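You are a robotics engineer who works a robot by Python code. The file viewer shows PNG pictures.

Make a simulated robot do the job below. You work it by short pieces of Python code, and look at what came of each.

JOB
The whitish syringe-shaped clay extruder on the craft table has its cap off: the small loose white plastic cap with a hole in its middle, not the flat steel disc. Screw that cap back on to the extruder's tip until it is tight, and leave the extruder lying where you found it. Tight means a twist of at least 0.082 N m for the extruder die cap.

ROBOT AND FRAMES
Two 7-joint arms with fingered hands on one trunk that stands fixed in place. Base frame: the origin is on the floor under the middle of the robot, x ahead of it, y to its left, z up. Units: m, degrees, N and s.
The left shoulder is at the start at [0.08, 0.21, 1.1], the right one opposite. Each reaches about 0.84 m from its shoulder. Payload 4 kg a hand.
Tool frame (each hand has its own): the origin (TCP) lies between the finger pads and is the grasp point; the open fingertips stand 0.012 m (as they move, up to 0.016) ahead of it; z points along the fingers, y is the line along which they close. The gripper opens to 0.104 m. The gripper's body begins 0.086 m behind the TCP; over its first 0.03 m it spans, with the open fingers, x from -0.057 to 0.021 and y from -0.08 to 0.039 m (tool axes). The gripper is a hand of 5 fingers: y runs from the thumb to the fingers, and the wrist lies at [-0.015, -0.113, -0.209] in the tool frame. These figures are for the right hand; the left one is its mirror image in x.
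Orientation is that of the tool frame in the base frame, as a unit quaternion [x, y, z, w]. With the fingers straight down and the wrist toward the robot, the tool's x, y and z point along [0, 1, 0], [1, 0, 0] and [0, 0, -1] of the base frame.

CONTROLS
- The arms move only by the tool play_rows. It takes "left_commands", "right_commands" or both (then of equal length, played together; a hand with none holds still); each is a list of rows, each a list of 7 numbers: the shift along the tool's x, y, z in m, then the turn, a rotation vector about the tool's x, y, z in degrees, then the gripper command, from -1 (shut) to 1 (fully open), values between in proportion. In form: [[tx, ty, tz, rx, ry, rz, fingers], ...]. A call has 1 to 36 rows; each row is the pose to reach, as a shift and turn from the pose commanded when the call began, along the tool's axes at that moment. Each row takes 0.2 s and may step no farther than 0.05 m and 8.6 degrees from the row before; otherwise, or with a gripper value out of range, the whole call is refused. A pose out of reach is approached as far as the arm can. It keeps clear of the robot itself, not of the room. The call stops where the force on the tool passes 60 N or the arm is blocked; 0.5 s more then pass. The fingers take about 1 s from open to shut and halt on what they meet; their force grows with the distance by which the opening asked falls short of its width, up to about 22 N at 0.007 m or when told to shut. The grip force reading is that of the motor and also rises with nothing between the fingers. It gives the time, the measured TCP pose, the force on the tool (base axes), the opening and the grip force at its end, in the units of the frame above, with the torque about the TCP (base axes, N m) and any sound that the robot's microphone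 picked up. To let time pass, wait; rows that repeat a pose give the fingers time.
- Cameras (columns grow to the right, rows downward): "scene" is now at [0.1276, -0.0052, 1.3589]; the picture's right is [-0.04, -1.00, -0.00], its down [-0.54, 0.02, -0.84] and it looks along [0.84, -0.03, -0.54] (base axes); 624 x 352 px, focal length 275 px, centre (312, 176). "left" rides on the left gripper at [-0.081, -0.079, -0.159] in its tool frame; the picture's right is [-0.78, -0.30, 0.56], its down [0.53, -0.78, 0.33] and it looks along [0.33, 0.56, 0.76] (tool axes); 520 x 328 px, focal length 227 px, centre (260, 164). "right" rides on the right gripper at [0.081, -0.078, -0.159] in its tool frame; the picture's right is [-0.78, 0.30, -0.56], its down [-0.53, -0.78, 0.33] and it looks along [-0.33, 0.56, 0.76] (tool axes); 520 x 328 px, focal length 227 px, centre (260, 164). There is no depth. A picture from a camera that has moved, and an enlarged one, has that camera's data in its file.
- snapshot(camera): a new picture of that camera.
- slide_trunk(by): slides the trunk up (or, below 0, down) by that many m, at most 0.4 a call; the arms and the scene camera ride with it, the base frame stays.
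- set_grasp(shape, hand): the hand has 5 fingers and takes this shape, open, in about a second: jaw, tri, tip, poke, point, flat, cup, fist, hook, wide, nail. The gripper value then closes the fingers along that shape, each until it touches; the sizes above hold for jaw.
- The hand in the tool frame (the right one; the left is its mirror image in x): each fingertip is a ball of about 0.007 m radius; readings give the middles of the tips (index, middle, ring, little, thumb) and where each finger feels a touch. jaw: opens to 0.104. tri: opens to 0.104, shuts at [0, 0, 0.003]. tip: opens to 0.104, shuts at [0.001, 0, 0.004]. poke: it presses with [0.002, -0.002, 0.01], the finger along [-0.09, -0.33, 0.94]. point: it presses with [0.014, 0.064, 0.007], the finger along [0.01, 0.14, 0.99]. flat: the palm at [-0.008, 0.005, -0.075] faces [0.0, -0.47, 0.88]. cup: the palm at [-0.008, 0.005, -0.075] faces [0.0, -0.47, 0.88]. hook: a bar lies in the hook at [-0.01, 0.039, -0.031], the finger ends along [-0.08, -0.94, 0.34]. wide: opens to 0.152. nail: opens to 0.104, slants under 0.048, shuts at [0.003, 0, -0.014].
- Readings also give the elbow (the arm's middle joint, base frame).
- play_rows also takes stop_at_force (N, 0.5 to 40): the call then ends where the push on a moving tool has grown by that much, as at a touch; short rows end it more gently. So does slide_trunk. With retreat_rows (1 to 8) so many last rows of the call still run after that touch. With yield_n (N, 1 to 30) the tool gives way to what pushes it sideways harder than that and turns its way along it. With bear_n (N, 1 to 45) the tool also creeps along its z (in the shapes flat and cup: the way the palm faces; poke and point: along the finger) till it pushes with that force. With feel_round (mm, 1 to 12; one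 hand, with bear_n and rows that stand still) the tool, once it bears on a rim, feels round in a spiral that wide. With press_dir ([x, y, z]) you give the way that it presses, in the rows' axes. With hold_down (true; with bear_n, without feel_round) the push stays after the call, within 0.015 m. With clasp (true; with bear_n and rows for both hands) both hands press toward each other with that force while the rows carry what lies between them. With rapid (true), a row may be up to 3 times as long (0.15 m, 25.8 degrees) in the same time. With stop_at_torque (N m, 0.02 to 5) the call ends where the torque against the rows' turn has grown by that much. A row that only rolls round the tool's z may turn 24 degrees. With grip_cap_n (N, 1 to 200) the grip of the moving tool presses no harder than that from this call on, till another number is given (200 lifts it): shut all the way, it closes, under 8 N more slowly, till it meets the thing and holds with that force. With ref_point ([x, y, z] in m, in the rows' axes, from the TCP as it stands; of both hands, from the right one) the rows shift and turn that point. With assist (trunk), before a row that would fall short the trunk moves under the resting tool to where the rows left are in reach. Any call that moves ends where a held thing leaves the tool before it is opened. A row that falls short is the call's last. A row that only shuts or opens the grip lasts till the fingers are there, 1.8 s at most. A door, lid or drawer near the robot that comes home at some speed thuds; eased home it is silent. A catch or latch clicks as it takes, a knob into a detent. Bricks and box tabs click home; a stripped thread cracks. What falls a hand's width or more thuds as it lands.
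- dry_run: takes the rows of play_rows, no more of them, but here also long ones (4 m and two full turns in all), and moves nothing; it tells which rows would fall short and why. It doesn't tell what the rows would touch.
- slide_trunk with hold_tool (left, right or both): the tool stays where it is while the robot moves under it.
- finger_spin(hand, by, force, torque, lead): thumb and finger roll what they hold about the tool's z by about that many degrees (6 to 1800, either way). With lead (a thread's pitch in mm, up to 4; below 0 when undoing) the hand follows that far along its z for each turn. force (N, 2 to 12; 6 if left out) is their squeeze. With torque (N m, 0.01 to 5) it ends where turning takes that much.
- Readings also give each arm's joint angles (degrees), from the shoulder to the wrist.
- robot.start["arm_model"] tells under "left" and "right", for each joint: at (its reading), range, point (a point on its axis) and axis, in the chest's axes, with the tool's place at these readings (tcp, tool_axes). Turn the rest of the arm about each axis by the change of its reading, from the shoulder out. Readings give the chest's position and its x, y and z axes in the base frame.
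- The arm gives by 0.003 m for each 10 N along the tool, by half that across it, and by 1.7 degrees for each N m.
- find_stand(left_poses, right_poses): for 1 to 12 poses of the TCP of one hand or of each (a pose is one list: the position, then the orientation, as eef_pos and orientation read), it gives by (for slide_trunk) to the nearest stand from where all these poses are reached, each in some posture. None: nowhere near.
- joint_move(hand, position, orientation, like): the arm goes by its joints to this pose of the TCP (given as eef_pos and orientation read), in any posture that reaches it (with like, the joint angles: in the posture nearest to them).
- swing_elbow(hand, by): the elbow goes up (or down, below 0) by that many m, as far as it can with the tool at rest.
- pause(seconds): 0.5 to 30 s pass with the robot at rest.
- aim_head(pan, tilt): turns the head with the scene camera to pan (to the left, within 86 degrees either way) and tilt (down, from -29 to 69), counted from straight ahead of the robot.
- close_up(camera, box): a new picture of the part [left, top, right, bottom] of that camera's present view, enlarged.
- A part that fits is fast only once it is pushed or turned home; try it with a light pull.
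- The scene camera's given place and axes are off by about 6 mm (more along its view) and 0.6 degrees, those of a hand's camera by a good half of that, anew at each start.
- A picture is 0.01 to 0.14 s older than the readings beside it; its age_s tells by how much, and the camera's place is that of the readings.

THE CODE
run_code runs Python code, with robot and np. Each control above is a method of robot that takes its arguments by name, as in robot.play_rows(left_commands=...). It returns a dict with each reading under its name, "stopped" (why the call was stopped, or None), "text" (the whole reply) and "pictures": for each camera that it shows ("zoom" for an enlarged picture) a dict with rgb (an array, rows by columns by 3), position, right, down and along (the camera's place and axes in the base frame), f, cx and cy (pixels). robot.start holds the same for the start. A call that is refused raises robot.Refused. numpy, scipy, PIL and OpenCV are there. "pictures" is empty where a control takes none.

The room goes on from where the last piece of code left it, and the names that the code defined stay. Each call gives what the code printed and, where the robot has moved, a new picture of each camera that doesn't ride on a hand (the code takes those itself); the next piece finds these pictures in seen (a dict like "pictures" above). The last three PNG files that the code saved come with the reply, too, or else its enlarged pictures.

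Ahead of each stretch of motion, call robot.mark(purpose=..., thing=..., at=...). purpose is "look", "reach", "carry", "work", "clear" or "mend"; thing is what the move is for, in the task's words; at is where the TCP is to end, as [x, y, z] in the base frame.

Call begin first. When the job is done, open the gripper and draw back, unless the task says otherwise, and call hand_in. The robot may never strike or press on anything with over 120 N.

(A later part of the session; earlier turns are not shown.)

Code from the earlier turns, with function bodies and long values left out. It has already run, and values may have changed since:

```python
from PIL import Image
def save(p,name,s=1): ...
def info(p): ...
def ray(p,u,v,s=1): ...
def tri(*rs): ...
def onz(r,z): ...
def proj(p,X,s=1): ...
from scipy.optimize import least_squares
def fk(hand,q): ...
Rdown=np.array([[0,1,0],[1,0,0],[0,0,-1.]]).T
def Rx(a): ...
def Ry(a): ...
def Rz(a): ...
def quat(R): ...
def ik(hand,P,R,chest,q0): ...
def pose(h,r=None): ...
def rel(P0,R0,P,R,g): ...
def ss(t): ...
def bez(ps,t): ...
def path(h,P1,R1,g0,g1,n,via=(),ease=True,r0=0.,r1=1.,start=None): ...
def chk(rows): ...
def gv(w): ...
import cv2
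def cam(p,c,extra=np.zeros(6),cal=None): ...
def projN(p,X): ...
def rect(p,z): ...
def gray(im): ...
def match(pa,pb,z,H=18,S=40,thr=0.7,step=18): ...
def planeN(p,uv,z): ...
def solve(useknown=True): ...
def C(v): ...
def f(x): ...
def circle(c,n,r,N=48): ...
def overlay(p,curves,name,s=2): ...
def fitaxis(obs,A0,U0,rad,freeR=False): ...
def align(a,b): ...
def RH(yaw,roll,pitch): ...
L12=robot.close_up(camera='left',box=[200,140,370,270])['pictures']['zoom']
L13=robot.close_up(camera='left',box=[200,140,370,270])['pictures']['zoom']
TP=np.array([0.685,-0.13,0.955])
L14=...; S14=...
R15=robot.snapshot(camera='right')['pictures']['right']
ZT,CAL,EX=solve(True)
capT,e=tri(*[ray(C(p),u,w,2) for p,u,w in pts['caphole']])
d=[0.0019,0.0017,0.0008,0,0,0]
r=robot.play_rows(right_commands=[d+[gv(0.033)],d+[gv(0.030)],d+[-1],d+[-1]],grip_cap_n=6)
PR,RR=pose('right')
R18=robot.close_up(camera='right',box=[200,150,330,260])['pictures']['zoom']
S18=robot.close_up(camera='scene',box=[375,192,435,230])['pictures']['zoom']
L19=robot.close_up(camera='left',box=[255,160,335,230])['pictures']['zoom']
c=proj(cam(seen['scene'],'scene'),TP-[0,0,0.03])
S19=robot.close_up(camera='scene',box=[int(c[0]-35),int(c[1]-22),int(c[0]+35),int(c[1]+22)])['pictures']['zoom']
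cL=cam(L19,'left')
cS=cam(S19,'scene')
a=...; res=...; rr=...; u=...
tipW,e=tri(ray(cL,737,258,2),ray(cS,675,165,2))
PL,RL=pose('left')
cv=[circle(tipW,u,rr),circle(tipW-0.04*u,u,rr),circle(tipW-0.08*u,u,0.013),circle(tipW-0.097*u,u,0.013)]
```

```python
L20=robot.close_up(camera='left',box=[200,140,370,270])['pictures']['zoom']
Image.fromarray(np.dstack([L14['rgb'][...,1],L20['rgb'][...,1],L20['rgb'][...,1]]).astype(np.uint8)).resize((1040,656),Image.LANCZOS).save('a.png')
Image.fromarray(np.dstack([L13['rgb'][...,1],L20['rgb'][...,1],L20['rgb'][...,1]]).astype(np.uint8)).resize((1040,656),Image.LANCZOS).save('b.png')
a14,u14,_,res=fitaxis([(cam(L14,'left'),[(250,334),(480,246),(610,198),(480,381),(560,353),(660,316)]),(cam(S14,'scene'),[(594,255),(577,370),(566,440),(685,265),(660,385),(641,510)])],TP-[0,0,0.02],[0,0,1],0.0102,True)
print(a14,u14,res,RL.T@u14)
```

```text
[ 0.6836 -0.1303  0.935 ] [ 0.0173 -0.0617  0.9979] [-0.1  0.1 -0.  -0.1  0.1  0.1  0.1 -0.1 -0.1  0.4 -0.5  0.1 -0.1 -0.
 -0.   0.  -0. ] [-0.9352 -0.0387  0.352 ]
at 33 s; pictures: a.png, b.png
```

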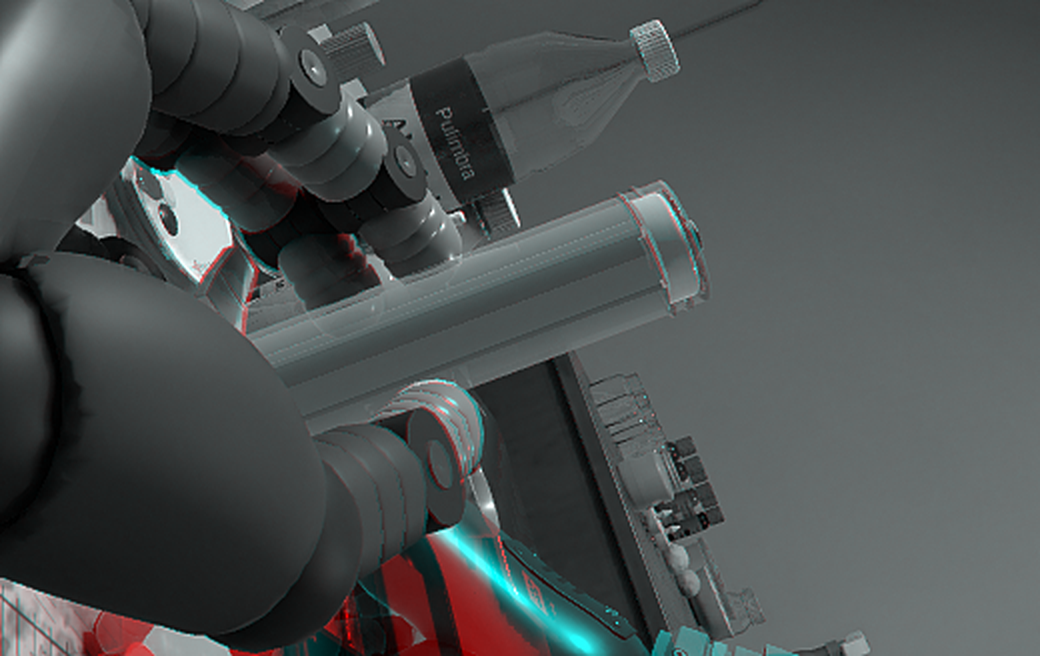

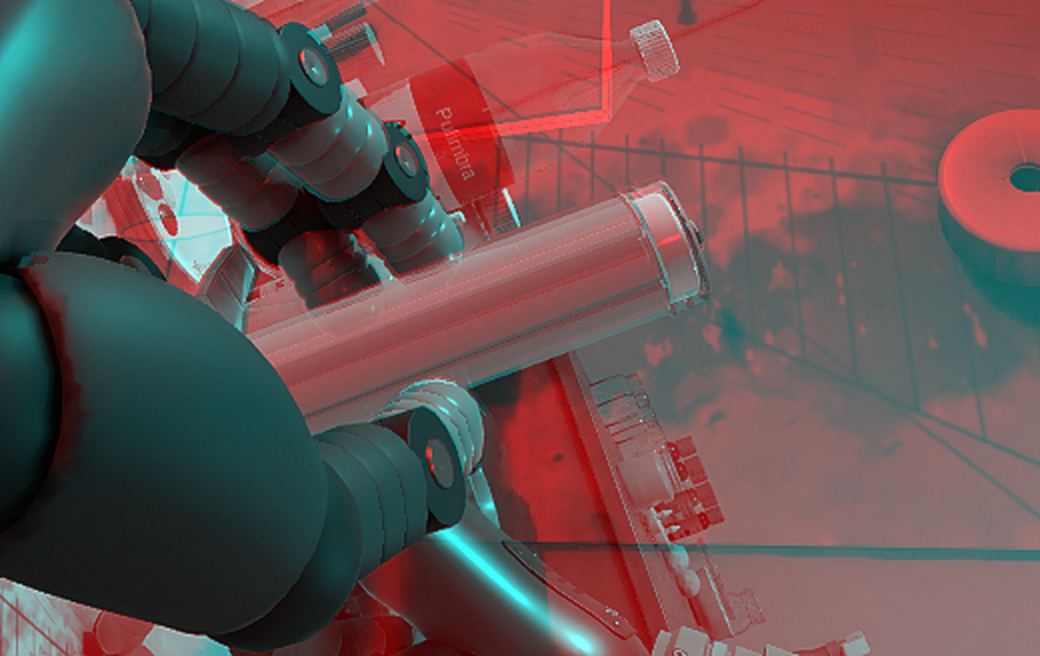

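```python
def shift(A,B,box):
    x0,y0,x1,y1=[v//2 for v in box]
    a=A['rgb'][y0:y1,x0:x1,1].astype(np.float32);b=B['rgb'][y0:y1,x0:x1,1].astype(np.float32)
    w=np.eye(2,3,dtype=np.float32)
    try: cc,w=cv2.findTransformECC(a,b,w,cv2.MOTION_TRANSLATION,(3,200,1e-6));return np.round(w[:,2]*2,2),round(cc,3)
    except Exception as e: return str(e)[:30]
for n,bx in {'tip':(630,195,700,295),'wing':(210,265,250,320),'mid':(285,235,360,300),'idx':(370,130,430,250)}.items():
    print(n,'12-13',shift(L12,L13,bx),'14-20',shift(L14,L20,bx))
tip14=tri(ray(cam(L14,'left'),690,238,2),(a14,u14))[0];tipW=tri(ray(cL,737,258,2),(a,u))[0]
print(tip14,tipW)
p=cam(R15,'right',EX['r16'])
overlay(p,[circle(tip14-0.097*u14,u14,0.0135,120),circle(tipW-0.097*u,u,0.0135,120)],'o3.png',4)
Image.open('o3.png').crop((0,0,800,300)).save('a.png')
overlay(cam(S14,'scene'),[circle(tip14-0.097*u14,u14,0.0135),circle(tip14,u14,0.0102)],'b.png')
R20=robot.snapshot(camera='right')['pictures']['right'];save(R20,'c.png',2)
```

```text
tip 12-13 (array([-0.51, -0.94], dtype=float32), 0.919) 14-20 (array([2.74, 0.4 ], dtype=float32), 0.959)
wing 12-13 (array([0.17, 0.83], dtype=float32), 0.819) 14-20 (array([-3.61, -0.99], dtype=float32), 0.962)
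mid 12-13 (array([-0.44,  0.66], dtype=float32), 0.961) 14-20 (array([ 2.64, -2.38], dtype=float32), 0.966)
idx 12-13 (array([-0.75,  0.55], dtype=float32), 0.986) 14-20 (array([0.05, 0.07], dtype=float32), 0.998)
[ 0.6838 -0.1316  0.9547] [ 0.6841 -0.1335  0.9552]
at 33 s; pictures: a.png, b.png, c.png
```

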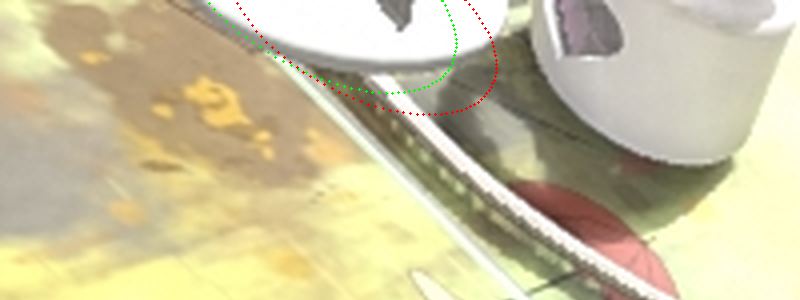

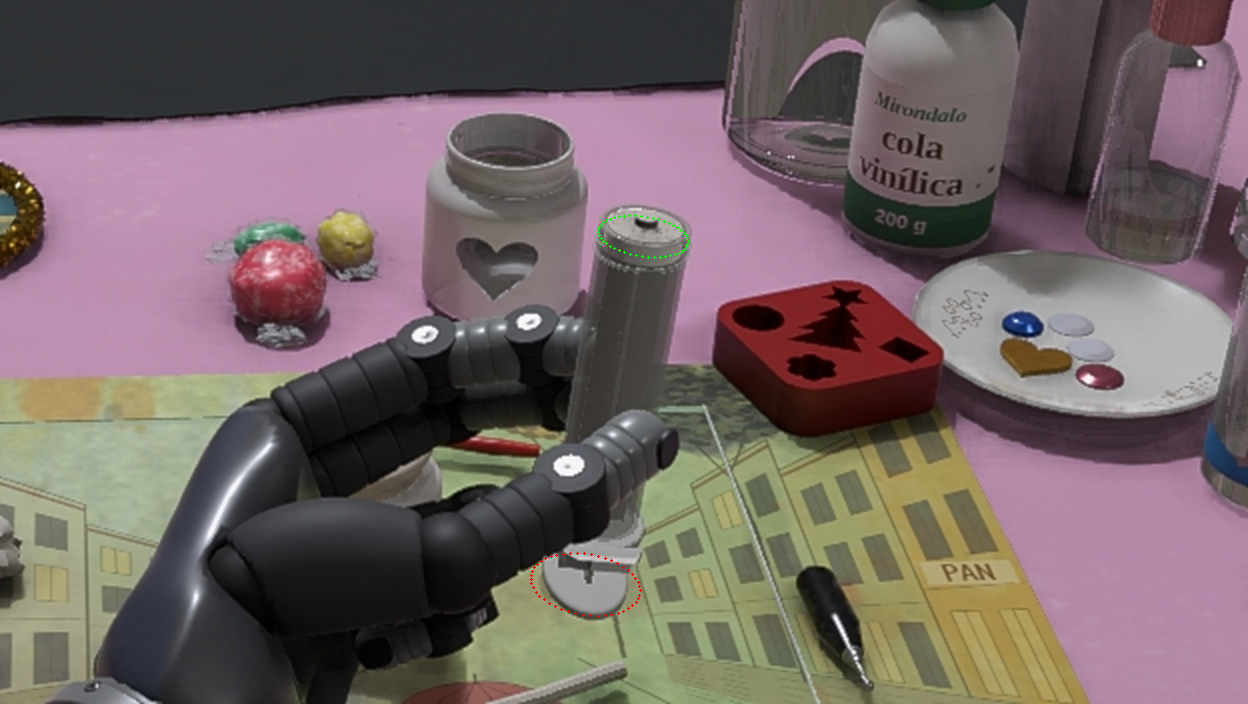

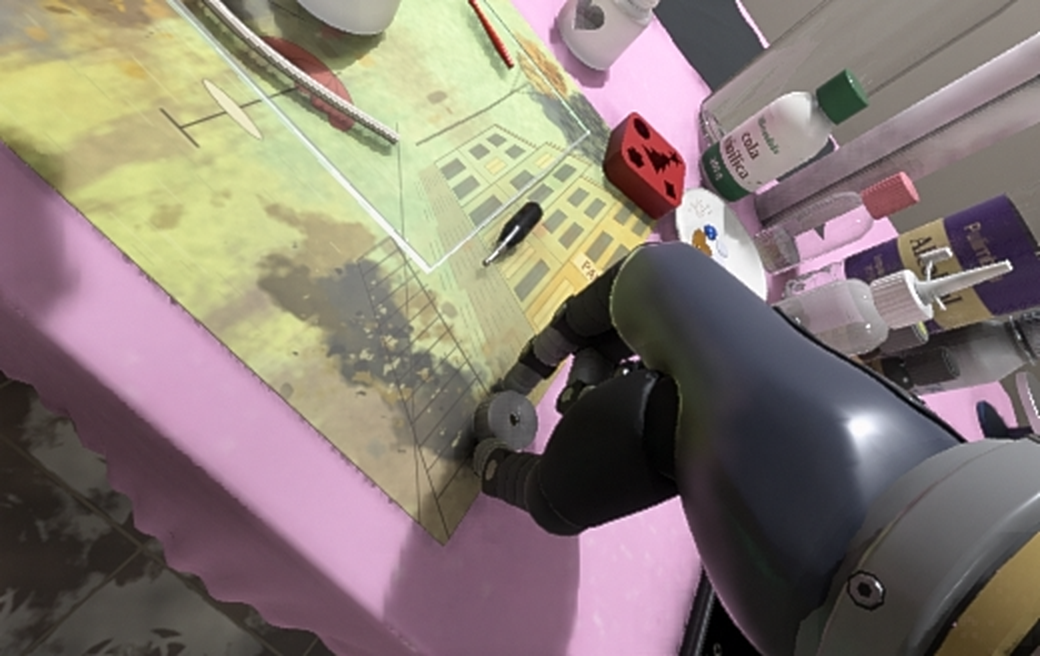

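```python
PR,RR=pose('right')
capB_T=np.array([-0.0008,-0.0014,0.0122])
RA=align(np.array([0,0,1.]),u)@Rz(45)@Rdown
PA=tipW+u*0.013-RA@capB_T
rows=path('right',PA,RA,-1,-1,13,via=[PR+[0,0,0.12],PA+[0,-0.10,0.05],PA+u*0.04+[0,-0.01,0]],r0=0.08,r1=0.9);print(chk(rows))
for row in rows: print(PR+RR@row[:3]-tipW)
ext=[rel(PR,RR,PA-u*0.02,RA@Rz(k),-1) for k in (0,30,60,90,120)]
print(robot.dry_run(right_commands=rows+ext)['text'])
```

```text
(np.float64(0.0377), np.float64(3.61))
[ 0.0158 -0.1444 -0.1577]
[ 0.0151 -0.1419 -0.1278]
[ 0.0138 -0.1364 -0.093 ]
[ 0.0119 -0.1271 -0.0565]
[ 0.0098 -0.1138 -0.0219]
[ 0.0076 -0.0969  0.0076]
[ 0.0058 -0.0777  0.0295]
[ 0.0043 -0.0579  0.0427]
[ 0.0034 -0.0393  0.0475]
[ 0.0028 -0.0238  0.0458]
[ 0.0024 -0.0123  0.0398]
[ 0.002  -0.0051  0.0322]
[ 0.0017 -0.0014  0.0252]
right hand would fall short: row 18 (row 18: joint 4 at its end (1 is at the shoulder); short by 0.002 m and 9.0 degrees; the last pose is in reach with the trunk moved by 0.1 m; with assist the robot looks for a place from which the rows are in reach)
right fingertips at the last pose, as now bent (base frame): [[0.688, -0.147, 0.954], [0.677, -0.136, 1.011], [0.662, -0.139, 1.02], [0.65, -0.141, 1.026], [0.679, -0.113, 0.959]]
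at 33 s; pictures: scene
```

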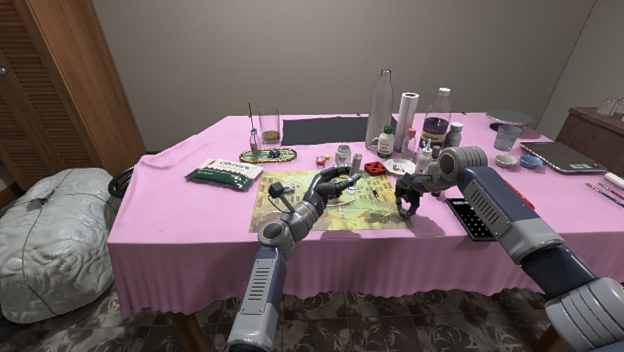

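```python
robot.mark(purpose='carry',thing='white plastic cap',at=(tipW+u*0.004).tolist())
r=robot.play_rows(right_commands=rows);last=r;print(r['text'])
def look():
    Lz=robot.close_up(camera='left',box=[275,150,375,230])['pictures']['zoom']
    c=proj(cam(robot.snapshot(camera='scene')['pictures']['scene'],'scene'),tipW)
    Sz=robot.close_up(camera='scene',box=[int(c[0]-35),int(c[1]-20),int(c[0]+35),int(c[1]+24)])['pictures']['zoom']
    Rz_=robot.close_up(camera='right',box=[165,155,295,255])['pictures']['zoom']
    save(Lz,'a.png',2);save(Sz,'b.png',2);save(Rz_,'c.png',2)
    return cam(Lz,'left'),cam(Sz,'scene'),cam(Rz_,'right')
V1=look()
```

```text
t: 36.3
left_eef_pos: [0.6837, -0.129, 0.9061]
left_orientation: [0.378, 0.46, -0.541, 0.595]
left_ft_force: [1.4, -0.1, 0.5]
left_torque: [0.03, 0.01, 0.0]
left_gripper_width: 0.0222
left_grasp_force: 16.3
left_shape: tri
left_fingertips: [[-0.0085, 0.0158, 0.0033], [0.0087, 0.0166, 0.0013], [0.026, -0.0056, -0.0651], [0.0369, -0.0054, -0.0718], [0.0003, -0.0148, 0.0014]]
left_touch: [[-0.008, 0.0116, 0.004], [0.0081, 0.0127, 0.0007], -, -, [-0.0011, -0.0094, 0.0008]]
left_joint angles: [-33.6, 46.4, 30.4, 55.1, 79.5, -34.9, 7.1]
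left_elbow: [0.2464, 0.0891, 0.7849]
right_eef_pos: [0.6862, -0.1354, 0.9807]
right_orientation: [0.38, 0.923, 0.046, -0.047]
right_ft_force: [0.1, 0.7, -0.2]
right_torque: [0.02, 0.03, 0.01]
right_gripper_width: 0.0211
right_grasp_force: 5.9
right_shape: tip
right_fingertips: [[0.0, 0.0161, 0.0044], [-0.0087, -0.0031, -0.0592], [-0.0248, -0.0049, -0.0644], [-0.0367, -0.0058, -0.0712], [0.0, -0.0189, 0.0035]]
right_touch: [[-0.0012, 0.0113, 0.0038], -, -, -, [-0.0012, -0.0126, 0.0032]]
right_joint angles: [14.5, 98.2, -44.1, 28.1, 78.9, -87.2, -29.3]
right_elbow: [0.3648, -0.2995, 1.0303]
right joints allow a turn about the tool's z of: [100.0, -10.0]
trunk travel left (down, up): [-0.376, 0.464]
chest position: [0.0032, -0.0017, 1.0054]
chest axes: [[1.0, 0.0, -0.0037], [0.0, 1.0, 0.0008], [0.0037, -0.0008, 1.0]]
head pan, tilt: [-2.2, 32.7]
at 36 s; pictures: scene, a.png, b.png, c.png
```

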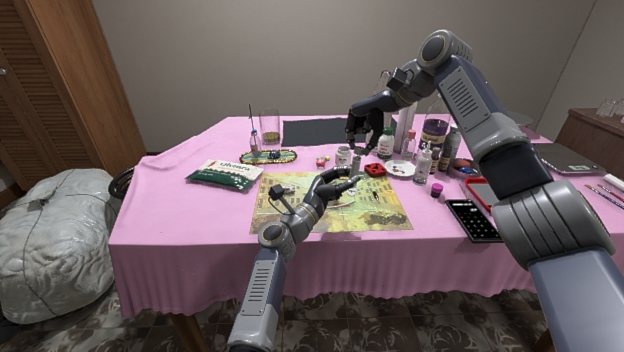

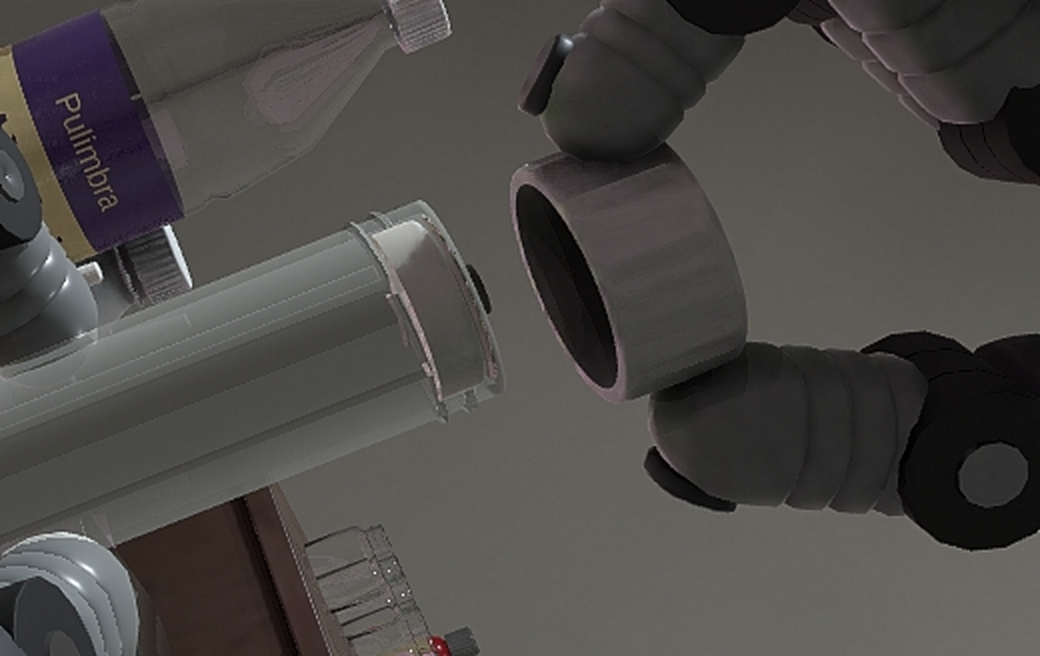

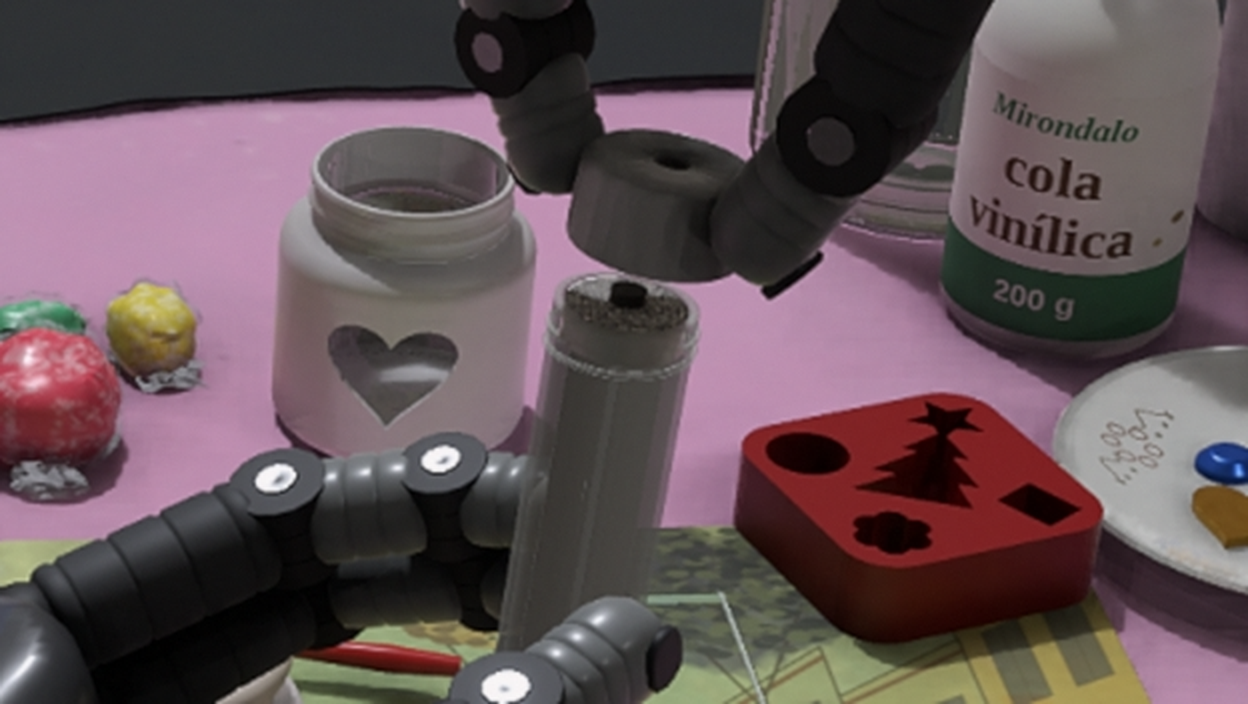

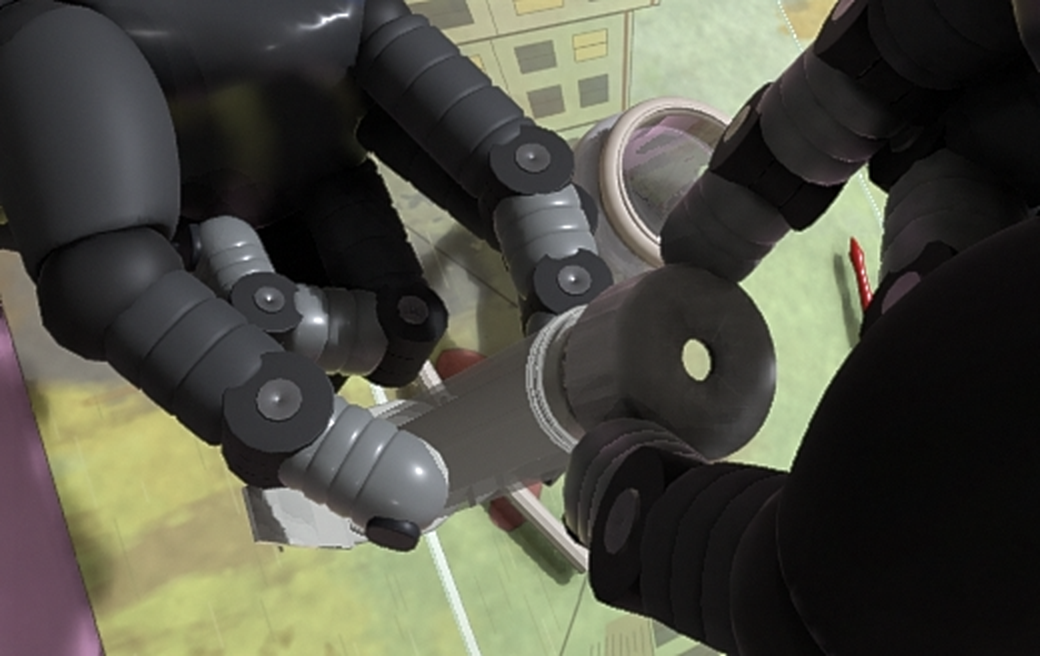

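```python
def shifted(p,d):
    q=dict(p);q['cx']=p['cx']+d[0]*p['f']*1e-3;q['cy']=p['cy']+d[1]*p['f']*1e-3;return q
def circ_res(p,uvs,c,n,r):
    cv=projN(p,circle(c,n,r,361))*2;dist=np.linalg.norm(c-p['position']);out=[]
    for uv in uvs:
        k=np.argmin(np.linalg.norm(cv[:-1]-uv,axis=1));t=cv[k+1]-cv[k-1 if k else -2];t/=np.linalg.norm(t)
        d=np.array(uv)-cv[k];out.append((d[0]*t[1]-d[1]*t[0])/2/p['f']*dist)
    return out
def sil_res(p,uvs,a,u,r):
    out=[]
    for uv in uvs:
        o,d=ray(p,*uv,2);n=np.cross(u,d);n/=np.linalg.norm(n);out.append(abs((o-a)@n)-r)
    return out
def pt_res(p,uv,X):
    return list((proj(p,X,2)-uv)/2/p['f']*np.linalg.norm(X-p['position']))
def uv3(a,b): v=np.array([a,b,1.]);return v/np.linalg.norm(v)
def fitboth(V,ob,x0):
    def un(x):
        return x[0:3],uv3(*x[3:5]),x[5:8],uv3(*x[8:10]),[V[0],shifted(V[1],x[10:12]*1e3),shifted(V[2],x[12:14]*1e3)],x[14],x[15],x[16],x[17]
    def f(x):
        t,u,cb,n,W,rb,rc,ri,h=un(x);out=[]
        for k,kind,uvs in ob:
            p=W[k]
            if kind=='bsil':out+=sil_res(p,uvs,t,u,rb)
            if kind=='btop':out+=circ_res(p,uvs,t,u,rb)
            if kind=='stud':out+=pt_res(p,uvs,t+u*0.002)
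            if kind=='csil':out+=sil_res(p,uvs,cb,n,rc)
            if kind=='cbot':out+=circ_res(p,uvs,cb,n,rc)
            if kind=='cin':out+=circ_res(p,uvs,cb,n,ri)
            if kind=='hole':out+=pt_res(p,uvs,cb+n*h)
        return np.r_[np.array(out)/0.00015,x[10:12]/0.003,x[12:14]/0.008,(rb-0.0102)/0.0002,(rc-0.0124)/0.0002,(ri-0.0108)/0.001,(h-0.0133)/0.0004]
    s=least_squares(f,x0,x_scale=0.001,loss='soft_l1');return s,un(s.x)
ob=[(0,'bsil',[(120,319),(250,269),(345,232),(130,538),(300,474),(430,424)]),(0,'btop',[(421,200),(455,245),(485,310),(505,385)]),(0,'stud',(481,287)),
    (0,'cbot',[(511,190),(524,167),(527,262),(560,335),(590,382),(617,403)]),(0,'cin',[(517,195),(523,184),(565,228),(600,305),(616,370),(608,388),(575,352),(535,268)]),(0,'csil',[(550,154),(650,392)]),
    (1,'bsil',[(544,365),(522,500),(500,635),(689,375),(667,490),(648,590)]),(1,'stud',(629,290)),(1,'hole',(672,161)),(1,'csil',[(571,205)]),(1,'cbot',[(572,240),(610,266),(660,279),(705,280)]),
    (2,'hole',(697,359)),(2,'bsil',[(450,379),(520,341),(460,511),(550,480)]),(2,'csil',[(610,290),(640,275)]),(2,'cbot',[(563,375),(570,335),(575,415)])]
x0=np.r_[tipW,u[:2],tipW+u*0.013,u[:2],0,0,0,0,0.0102,0.0124,0.0108,0.0133]
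s,(t,ub,cb,n,W,rb,rc,ri,h)=fitboth(V1,ob,x0)
print(s.fun.round(1));print(t,ub,cb,n,s.x[10:])
PR,RR=pose('right');PL,RL=pose('left')
d=cb-t;print('gap',d@ub,'lateral',d-(d@ub)*ub,'angle',np.degrees(np.arccos(n@ub)))
print('cap in tool',RR.T@(cb-PR),RR.T@n,'barrel in left',RL.T@ub,RL.T@(t-PL))
for p,nm in zip(W,'abc'):overlay(p,[circle(t,ub,rb),circle(cb,n,rc),circle(cb,n,ri),circle(cb+n*h,n,rc),circle(t-0.03*ub,ub,rb)],nm+'.png')
```

```text
[ 0.3 -0.2 -0.3 -0.4  0.5  0.5  1.1  0.4  0.4 -1.1 -0.5  2.2 -0.6  0.4
  0.7  0.2 -0.1 -0.2  0.5 -0.5 -0.3 -0.7 -0.2  1.2 -0.1 -0.6  0.1  0.5
 -0.8 -0.7 -0.5  0.7 -0.5 -1.4  0.5 -2.3  0.6 -0.2  0.8  0.5  0.5  0.4
  0.2 -0.2 -0.8  0.7  0.3  0.1  2.2  0.2  0.4 -0.8  0.1  1.5 -1.3 -1.4
  1.1 -0.3  1.1  1.7  0.1 -1.6]
[ 0.686  -0.1345  0.9555] [ 0.038 -0.068  0.997] [ 0.6849 -0.1376  0.9656] [ 0.0405 -0.0925  0.9949] [-0.0039 -0.0042  0.0085 -0.0023  0.0104  0.0127  0.0109  0.0126]
gap 0.010260733172610547 lateral [-0.0015 -0.0023 -0.0001] angle 1.4163471070725109
cap in tool [-0.0025 -0.0032  0.0148] [ 0.0279  0.0121 -0.9995] barrel in left [-0.9325 -0.0189  0.3606] [-0.0456 -0.0008  0.02  ]
at 36 s; pictures: a.png, b.png, c.png
```

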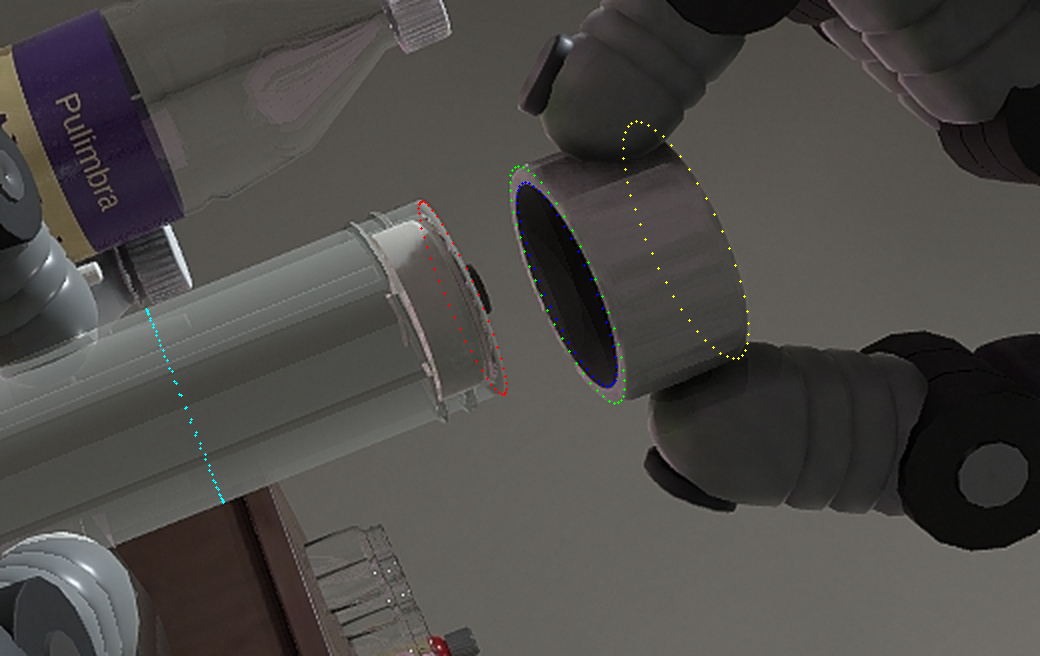

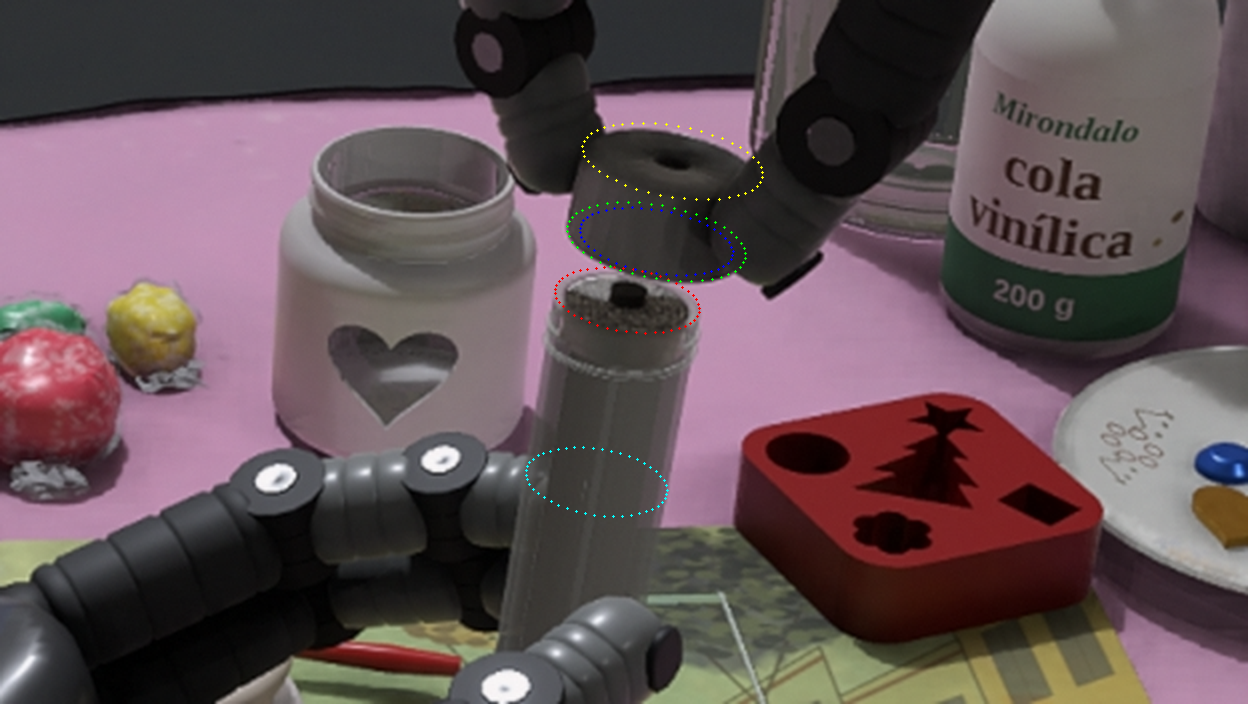

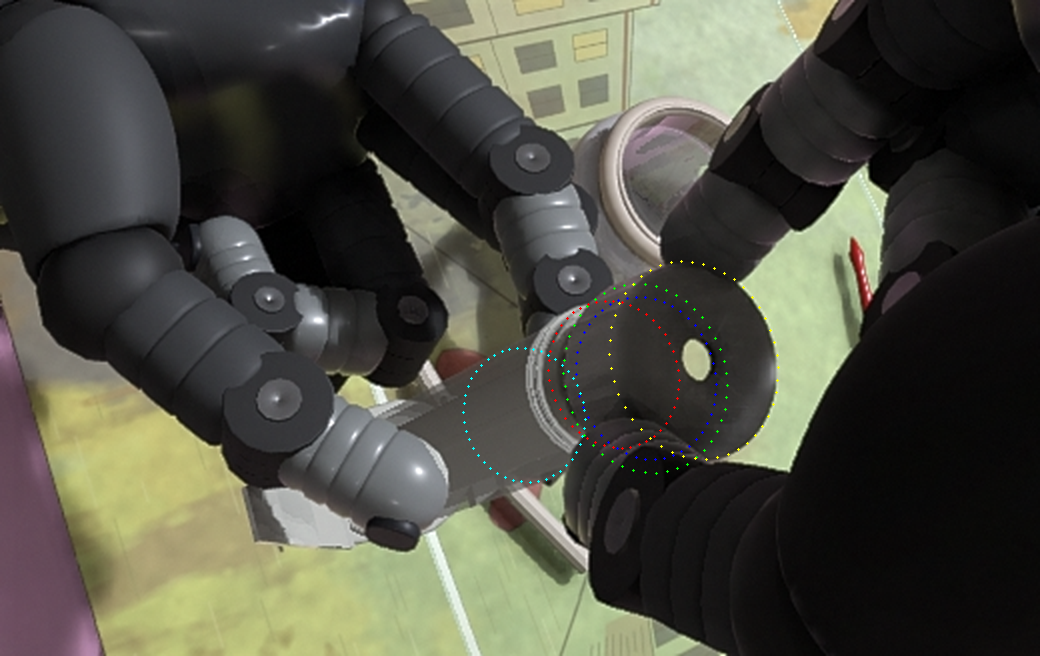

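```python
nT=RR.T@n;cbT=RR.T@(cb-PR)
RA2=align(n,ub)@RR
PA2=t+ub*0.0035-RA2@cbT
print(PA2-PR)
rows=path('right',PA2,RA2,-1,-1,3,ease=False)
r=robot.play_rows(right_commands=rows);last=r;print(r['t'],pose('right')[0]-PA2,pose('left')[0],r['left_fingertips'],r['left_grasp_force'])
V2=look()
```

```text
[ 0.0012  0.0032 -0.0067]
37.9 [-0.0025  0.0012 -0.0003] [ 0.6837 -0.1291  0.9061] [[-0.0085, 0.0158, 0.0033], [0.0087, 0.0166, 0.0013], [0.026, -0.0056, -0.0651], [0.0369, -0.0054, -0.0718], [0.0003, -0.0148, 0.0014]] 16.4
at 38 s; pictures: scene, a.png, b.png, c.png
```

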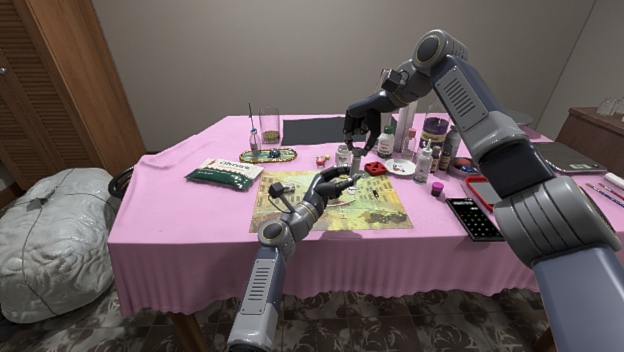

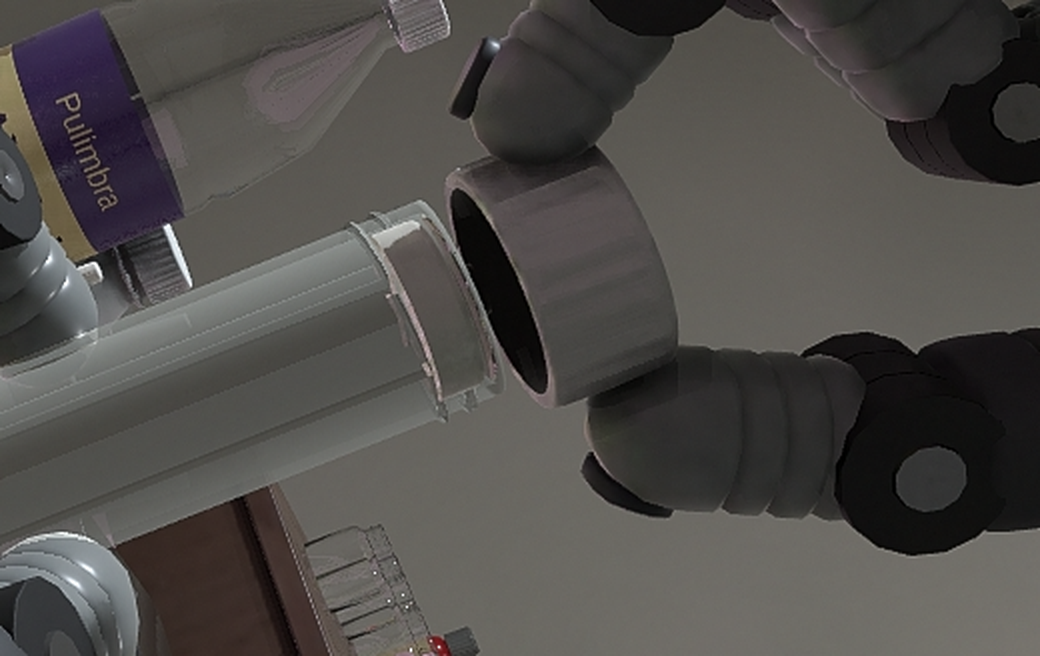

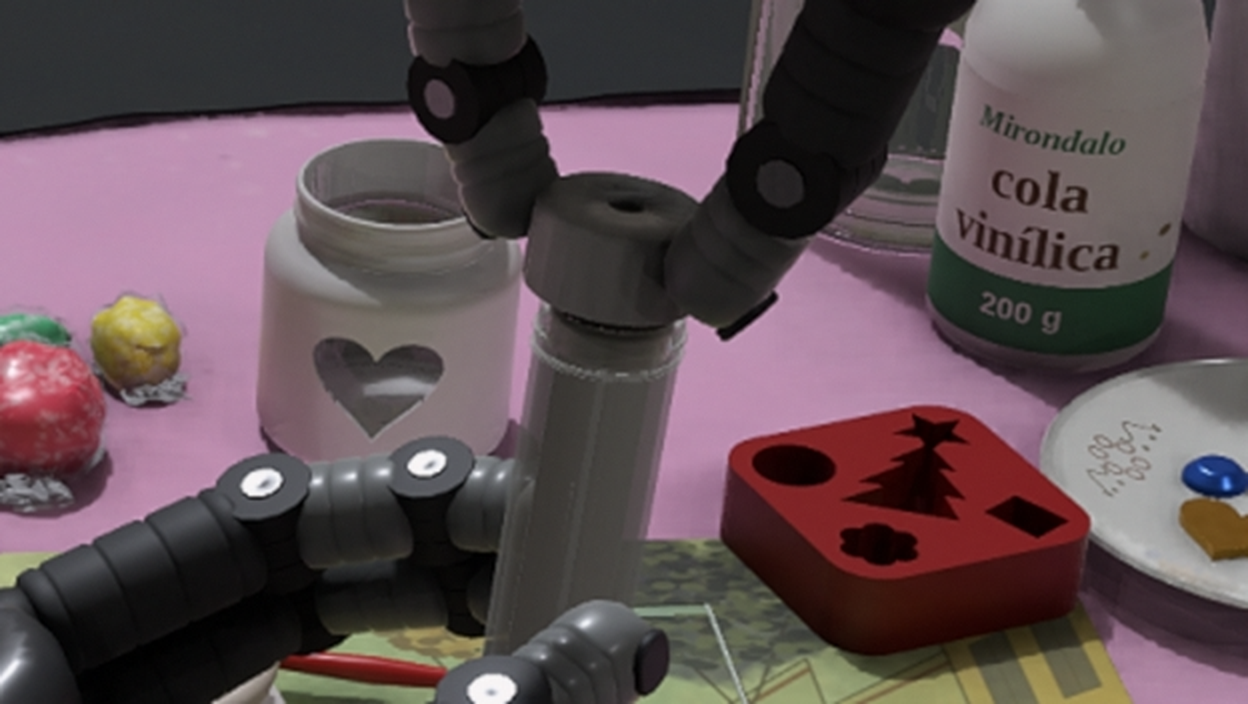

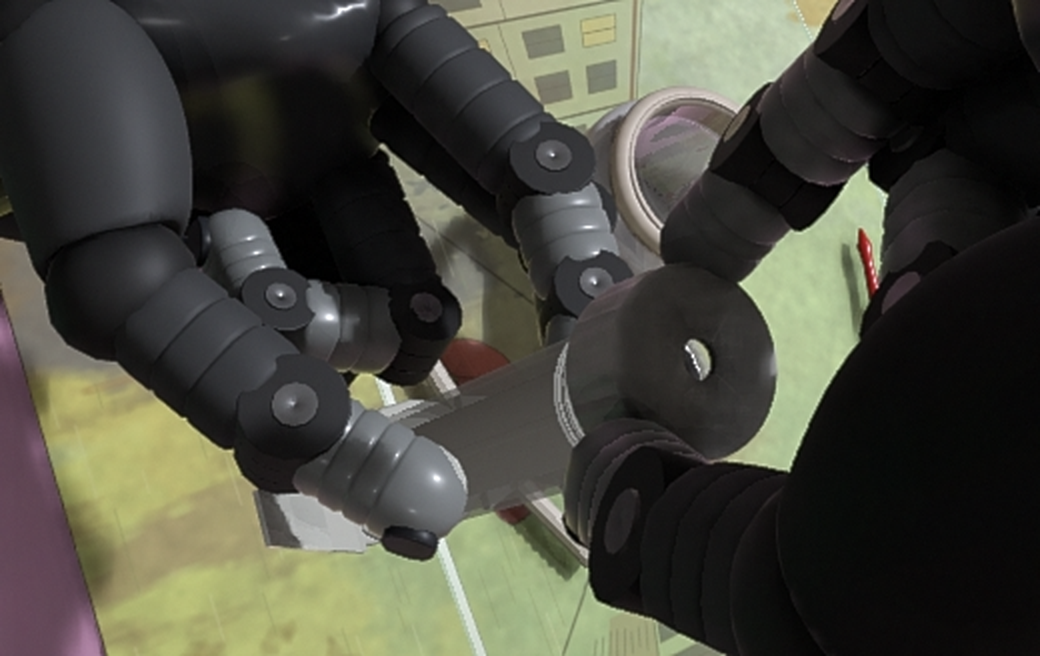

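```python
ob=[(0,'bsil',[(120,319),(250,269),(345,232),(130,538),(300,474),(430,424)]),(0,'btop',[(421,200),(455,245),(485,310),(505,385)]),
    (0,'cbot',[(445,192),(458,171),(520,386),(547,408)]),(0,'cin',[(451,200),(456,188),(495,232),(530,308),(548,375),(541,393),(507,356)]),(0,'csil',[(485,158),(580,397)]),
    (1,'bsil',[(530,365),(508,500),(486,635),(677,375),(655,490),(636,590)]),(1,'hole',(627,205)),(1,'csil',[(526,250)]),(1,'cbot',[(527,285),(565,312),(615,326),(660,327)]),
    (2,'hole',(697,359)),(2,'bsil',[(470,385),(540,349),(480,516),(550,492)]),(2,'csil',[(610,290),(640,275)]),(2,'cbot',[(566,375),(571,337),(577,415)])]
x0=s.x.copy();x0[5:8]=t+ub*0.0035
s,(t,ub,cb,n,W,rb,rc,ri,h)=fitboth(V2,ob,x0)
print(s.fun.round(1));print(t,ub,cb,n,s.x[10:])
PR,RR=pose('right');PL,RL=pose('left')
d=cb-t;print('gap',d@ub,'lateral',d-(d@ub)*ub,'angle',np.degrees(np.arccos(n@ub)))
print('cap in tool',RR.T@(cb-PR),RR.T@n,'barrel in left',RL.T@ub,RL.T@(t-PL),'tool z',RR[:,2])
for p,nm in zip(W,'abc'):overlay(p,[circle(t,ub,rb),circle(cb,n,rc),circle(cb,n,ri),circle(cb+n*h,n,rc),circle(t-0.03*ub,ub,rb)],nm+'.png')
```

```text
[-0.2 -0.5 -0.4 -0.3  0.2 -0.   1.3  0.3  0.4 -1.1  0.2  0.7  0.6 -0.4
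  0.5 -0.8 -0.9  0.1  1.4  0.3 -0.2  0.2  0.1  0.1  0.1  0.2  1.7  0.6
 -0.2  0.4  0.6  1.6  0.4  0.3 -0.4 -0.7  2.6 -1.1 -1.6  1.3  0.2 -2.8
 -1.2  1.   0.1  0.5  0.8 -0.6 -1.5  1.2  0.3  0.8  0.3  0.  -0.9]
[ 0.685  -0.133   0.9554] [ 0.0355 -0.0694  0.997 ] [ 0.6839 -0.1319  0.9588] [ 0.0384 -0.1093  0.9933] [-0.0019 -0.0046  0.0099  0.0027  0.0104  0.0125  0.0108  0.0129]
gap 0.003304652140156059 lateral [-0.0012  0.0013  0.0001] angle 2.2997630377557896
cap in tool [-0.0015 -0.0019  0.0148] [-0.0005 -0.0133 -0.9999] barrel in left [-0.9321 -0.0216  0.3616] [-0.0459 -0.0016  0.0182] tool z [-0.0475  0.0995 -0.9939]
at 38 s; pictures: a.png, b.png, c.png
```

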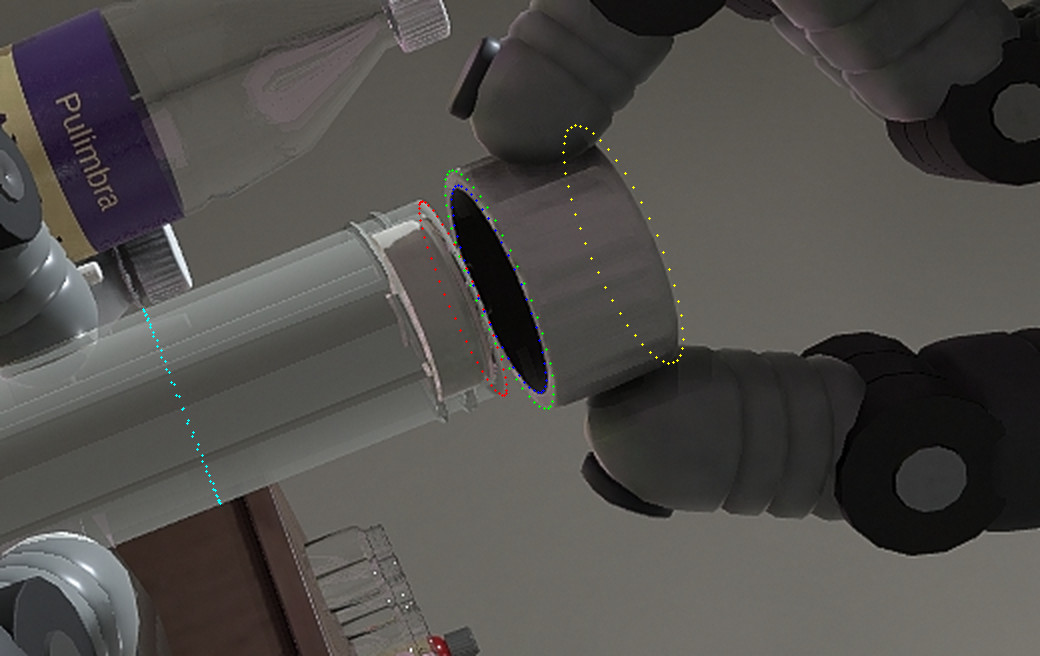

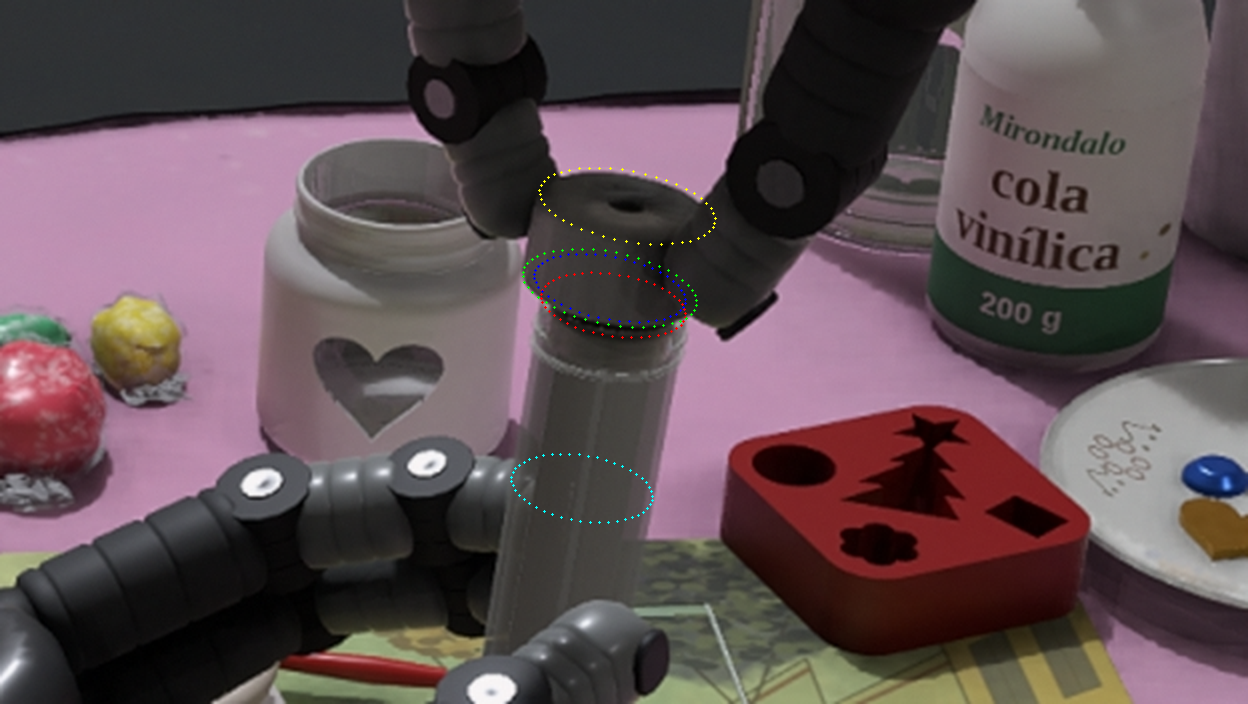

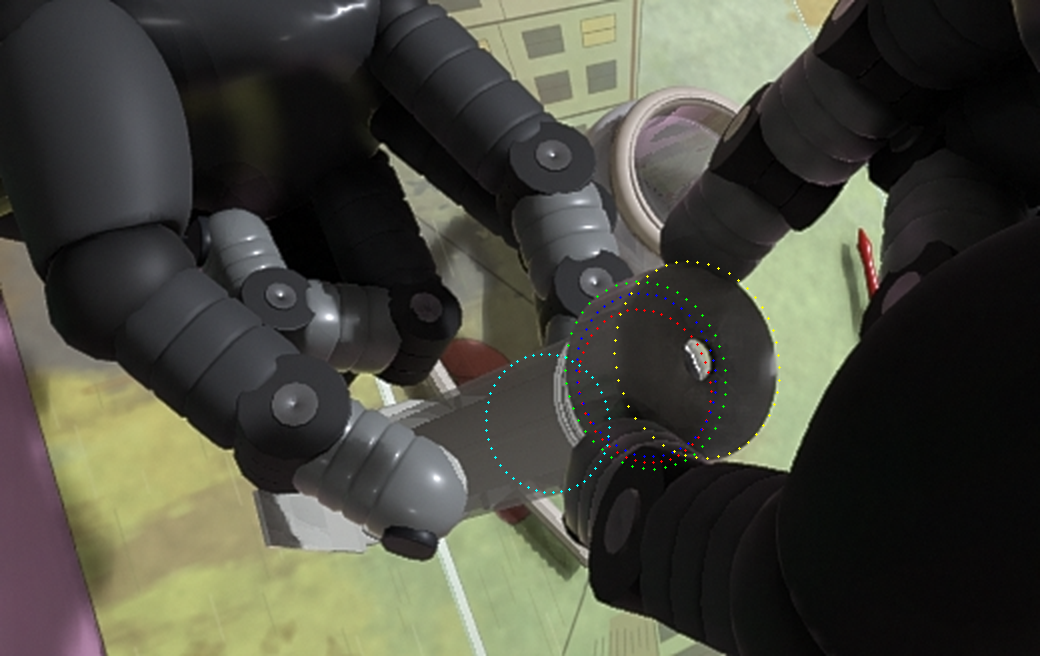

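```python
RA3=align(-RR[:,2],ub*0.7-RR[:,2]*0.3)@RR
cbT=np.array([-0.0012,-0.0016,0.0125]);c0=PR+RR@cbT
lat=np.array([0.0010,-0.0011,0])
rows=[rel(PR,RR,c0+lat-ub*k-RA3@cbT,RA3,-1) for k in (0.001,0.002,0.0035,0.005,0.0065,0.008,0.0095,0.011,0.0125)]
robot.mark(purpose='carry',thing='white plastic cap',at=(PR+lat-ub*0.009).tolist())
r=robot.play_rows(right_commands=rows,stop_at_force=2.0);last=r;print(r['text']);print(pose('right')[0]-PR)
V3=look()
```

```text
t: 39.8
left_eef_pos: [0.6835, -0.1291, 0.9059]
left_orientation: [0.378, 0.46, -0.541, 0.595]
left_ft_force: [-0.8, -0.2, -0.1]
left_torque: [-0.02, -0.01, -0.04]
left_gripper_width: 0.0223
left_grasp_force: 15.9
left_shape: tri
left_fingertips: [[-0.0085, 0.0158, 0.0033], [0.0087, 0.0166, 0.0013], [0.026, -0.0056, -0.0651], [0.0369, -0.0054, -0.0718], [-0.0011, -0.0142, 0.0009]]
left_touch: [[-0.0081, 0.0122, 0.004], [0.0085, 0.0117, 0.0], -, -, [-0.0002, -0.0094, 0.0012]]
left_joint angles: [-33.4, 46.6, 30.1, 55.5, 78.7, -34.8, 8.3]
left_elbow: [0.2456, 0.0881, 0.7804]
right_eef_pos: [0.6859, -0.1299, 0.9663]
right_orientation: [0.381, 0.924, 0.027, -0.033]
right_ft_force: [0.2, -0.1, 0.9]
right_torque: [-0.02, 0.02, 0.02]
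right_gripper_width: 0.0211
right_grasp_force: 6.1
right_shape: tip
right_fingertips: [[0.0, 0.0161, 0.0044], [-0.0087, -0.0031, -0.0592], [-0.0248, -0.0049, -0.0644], [-0.0367, -0.0058, -0.0712], [0.0, -0.0189, 0.0035]]
right_touch: [[-0.0007, 0.0109, 0.0044], -, -, -, [-0.001, -0.0123, 0.0029]]
right_joint angles: [14.7, 98.4, -49.1, 29.8, 81.0, -85.7, -28.5]
right_elbow: [0.3639, -0.2959, 1.0301]
right joints allow a turn about the tool's z of: [100.0, -10.0]
trunk travel left (down, up): [-0.374, 0.466]
chest position: [0.0035, 0.0, 0.9994]
chest axes: [[1.0, 0.0, -0.0036], [0.0, 1.0, 0.0008], [0.0036, -0.0008, 1.0]]
head pan, tilt: [-2.2, 32.7]
stopped in row 7 (right hand): the force on the tool changed by as much as was asked; the commanded pose now lies on the row's line, as far along as the tool got
[ 0.001   0.0011 -0.0074]
at 40 s; pictures: scene, a.png, b.png, c.png
```

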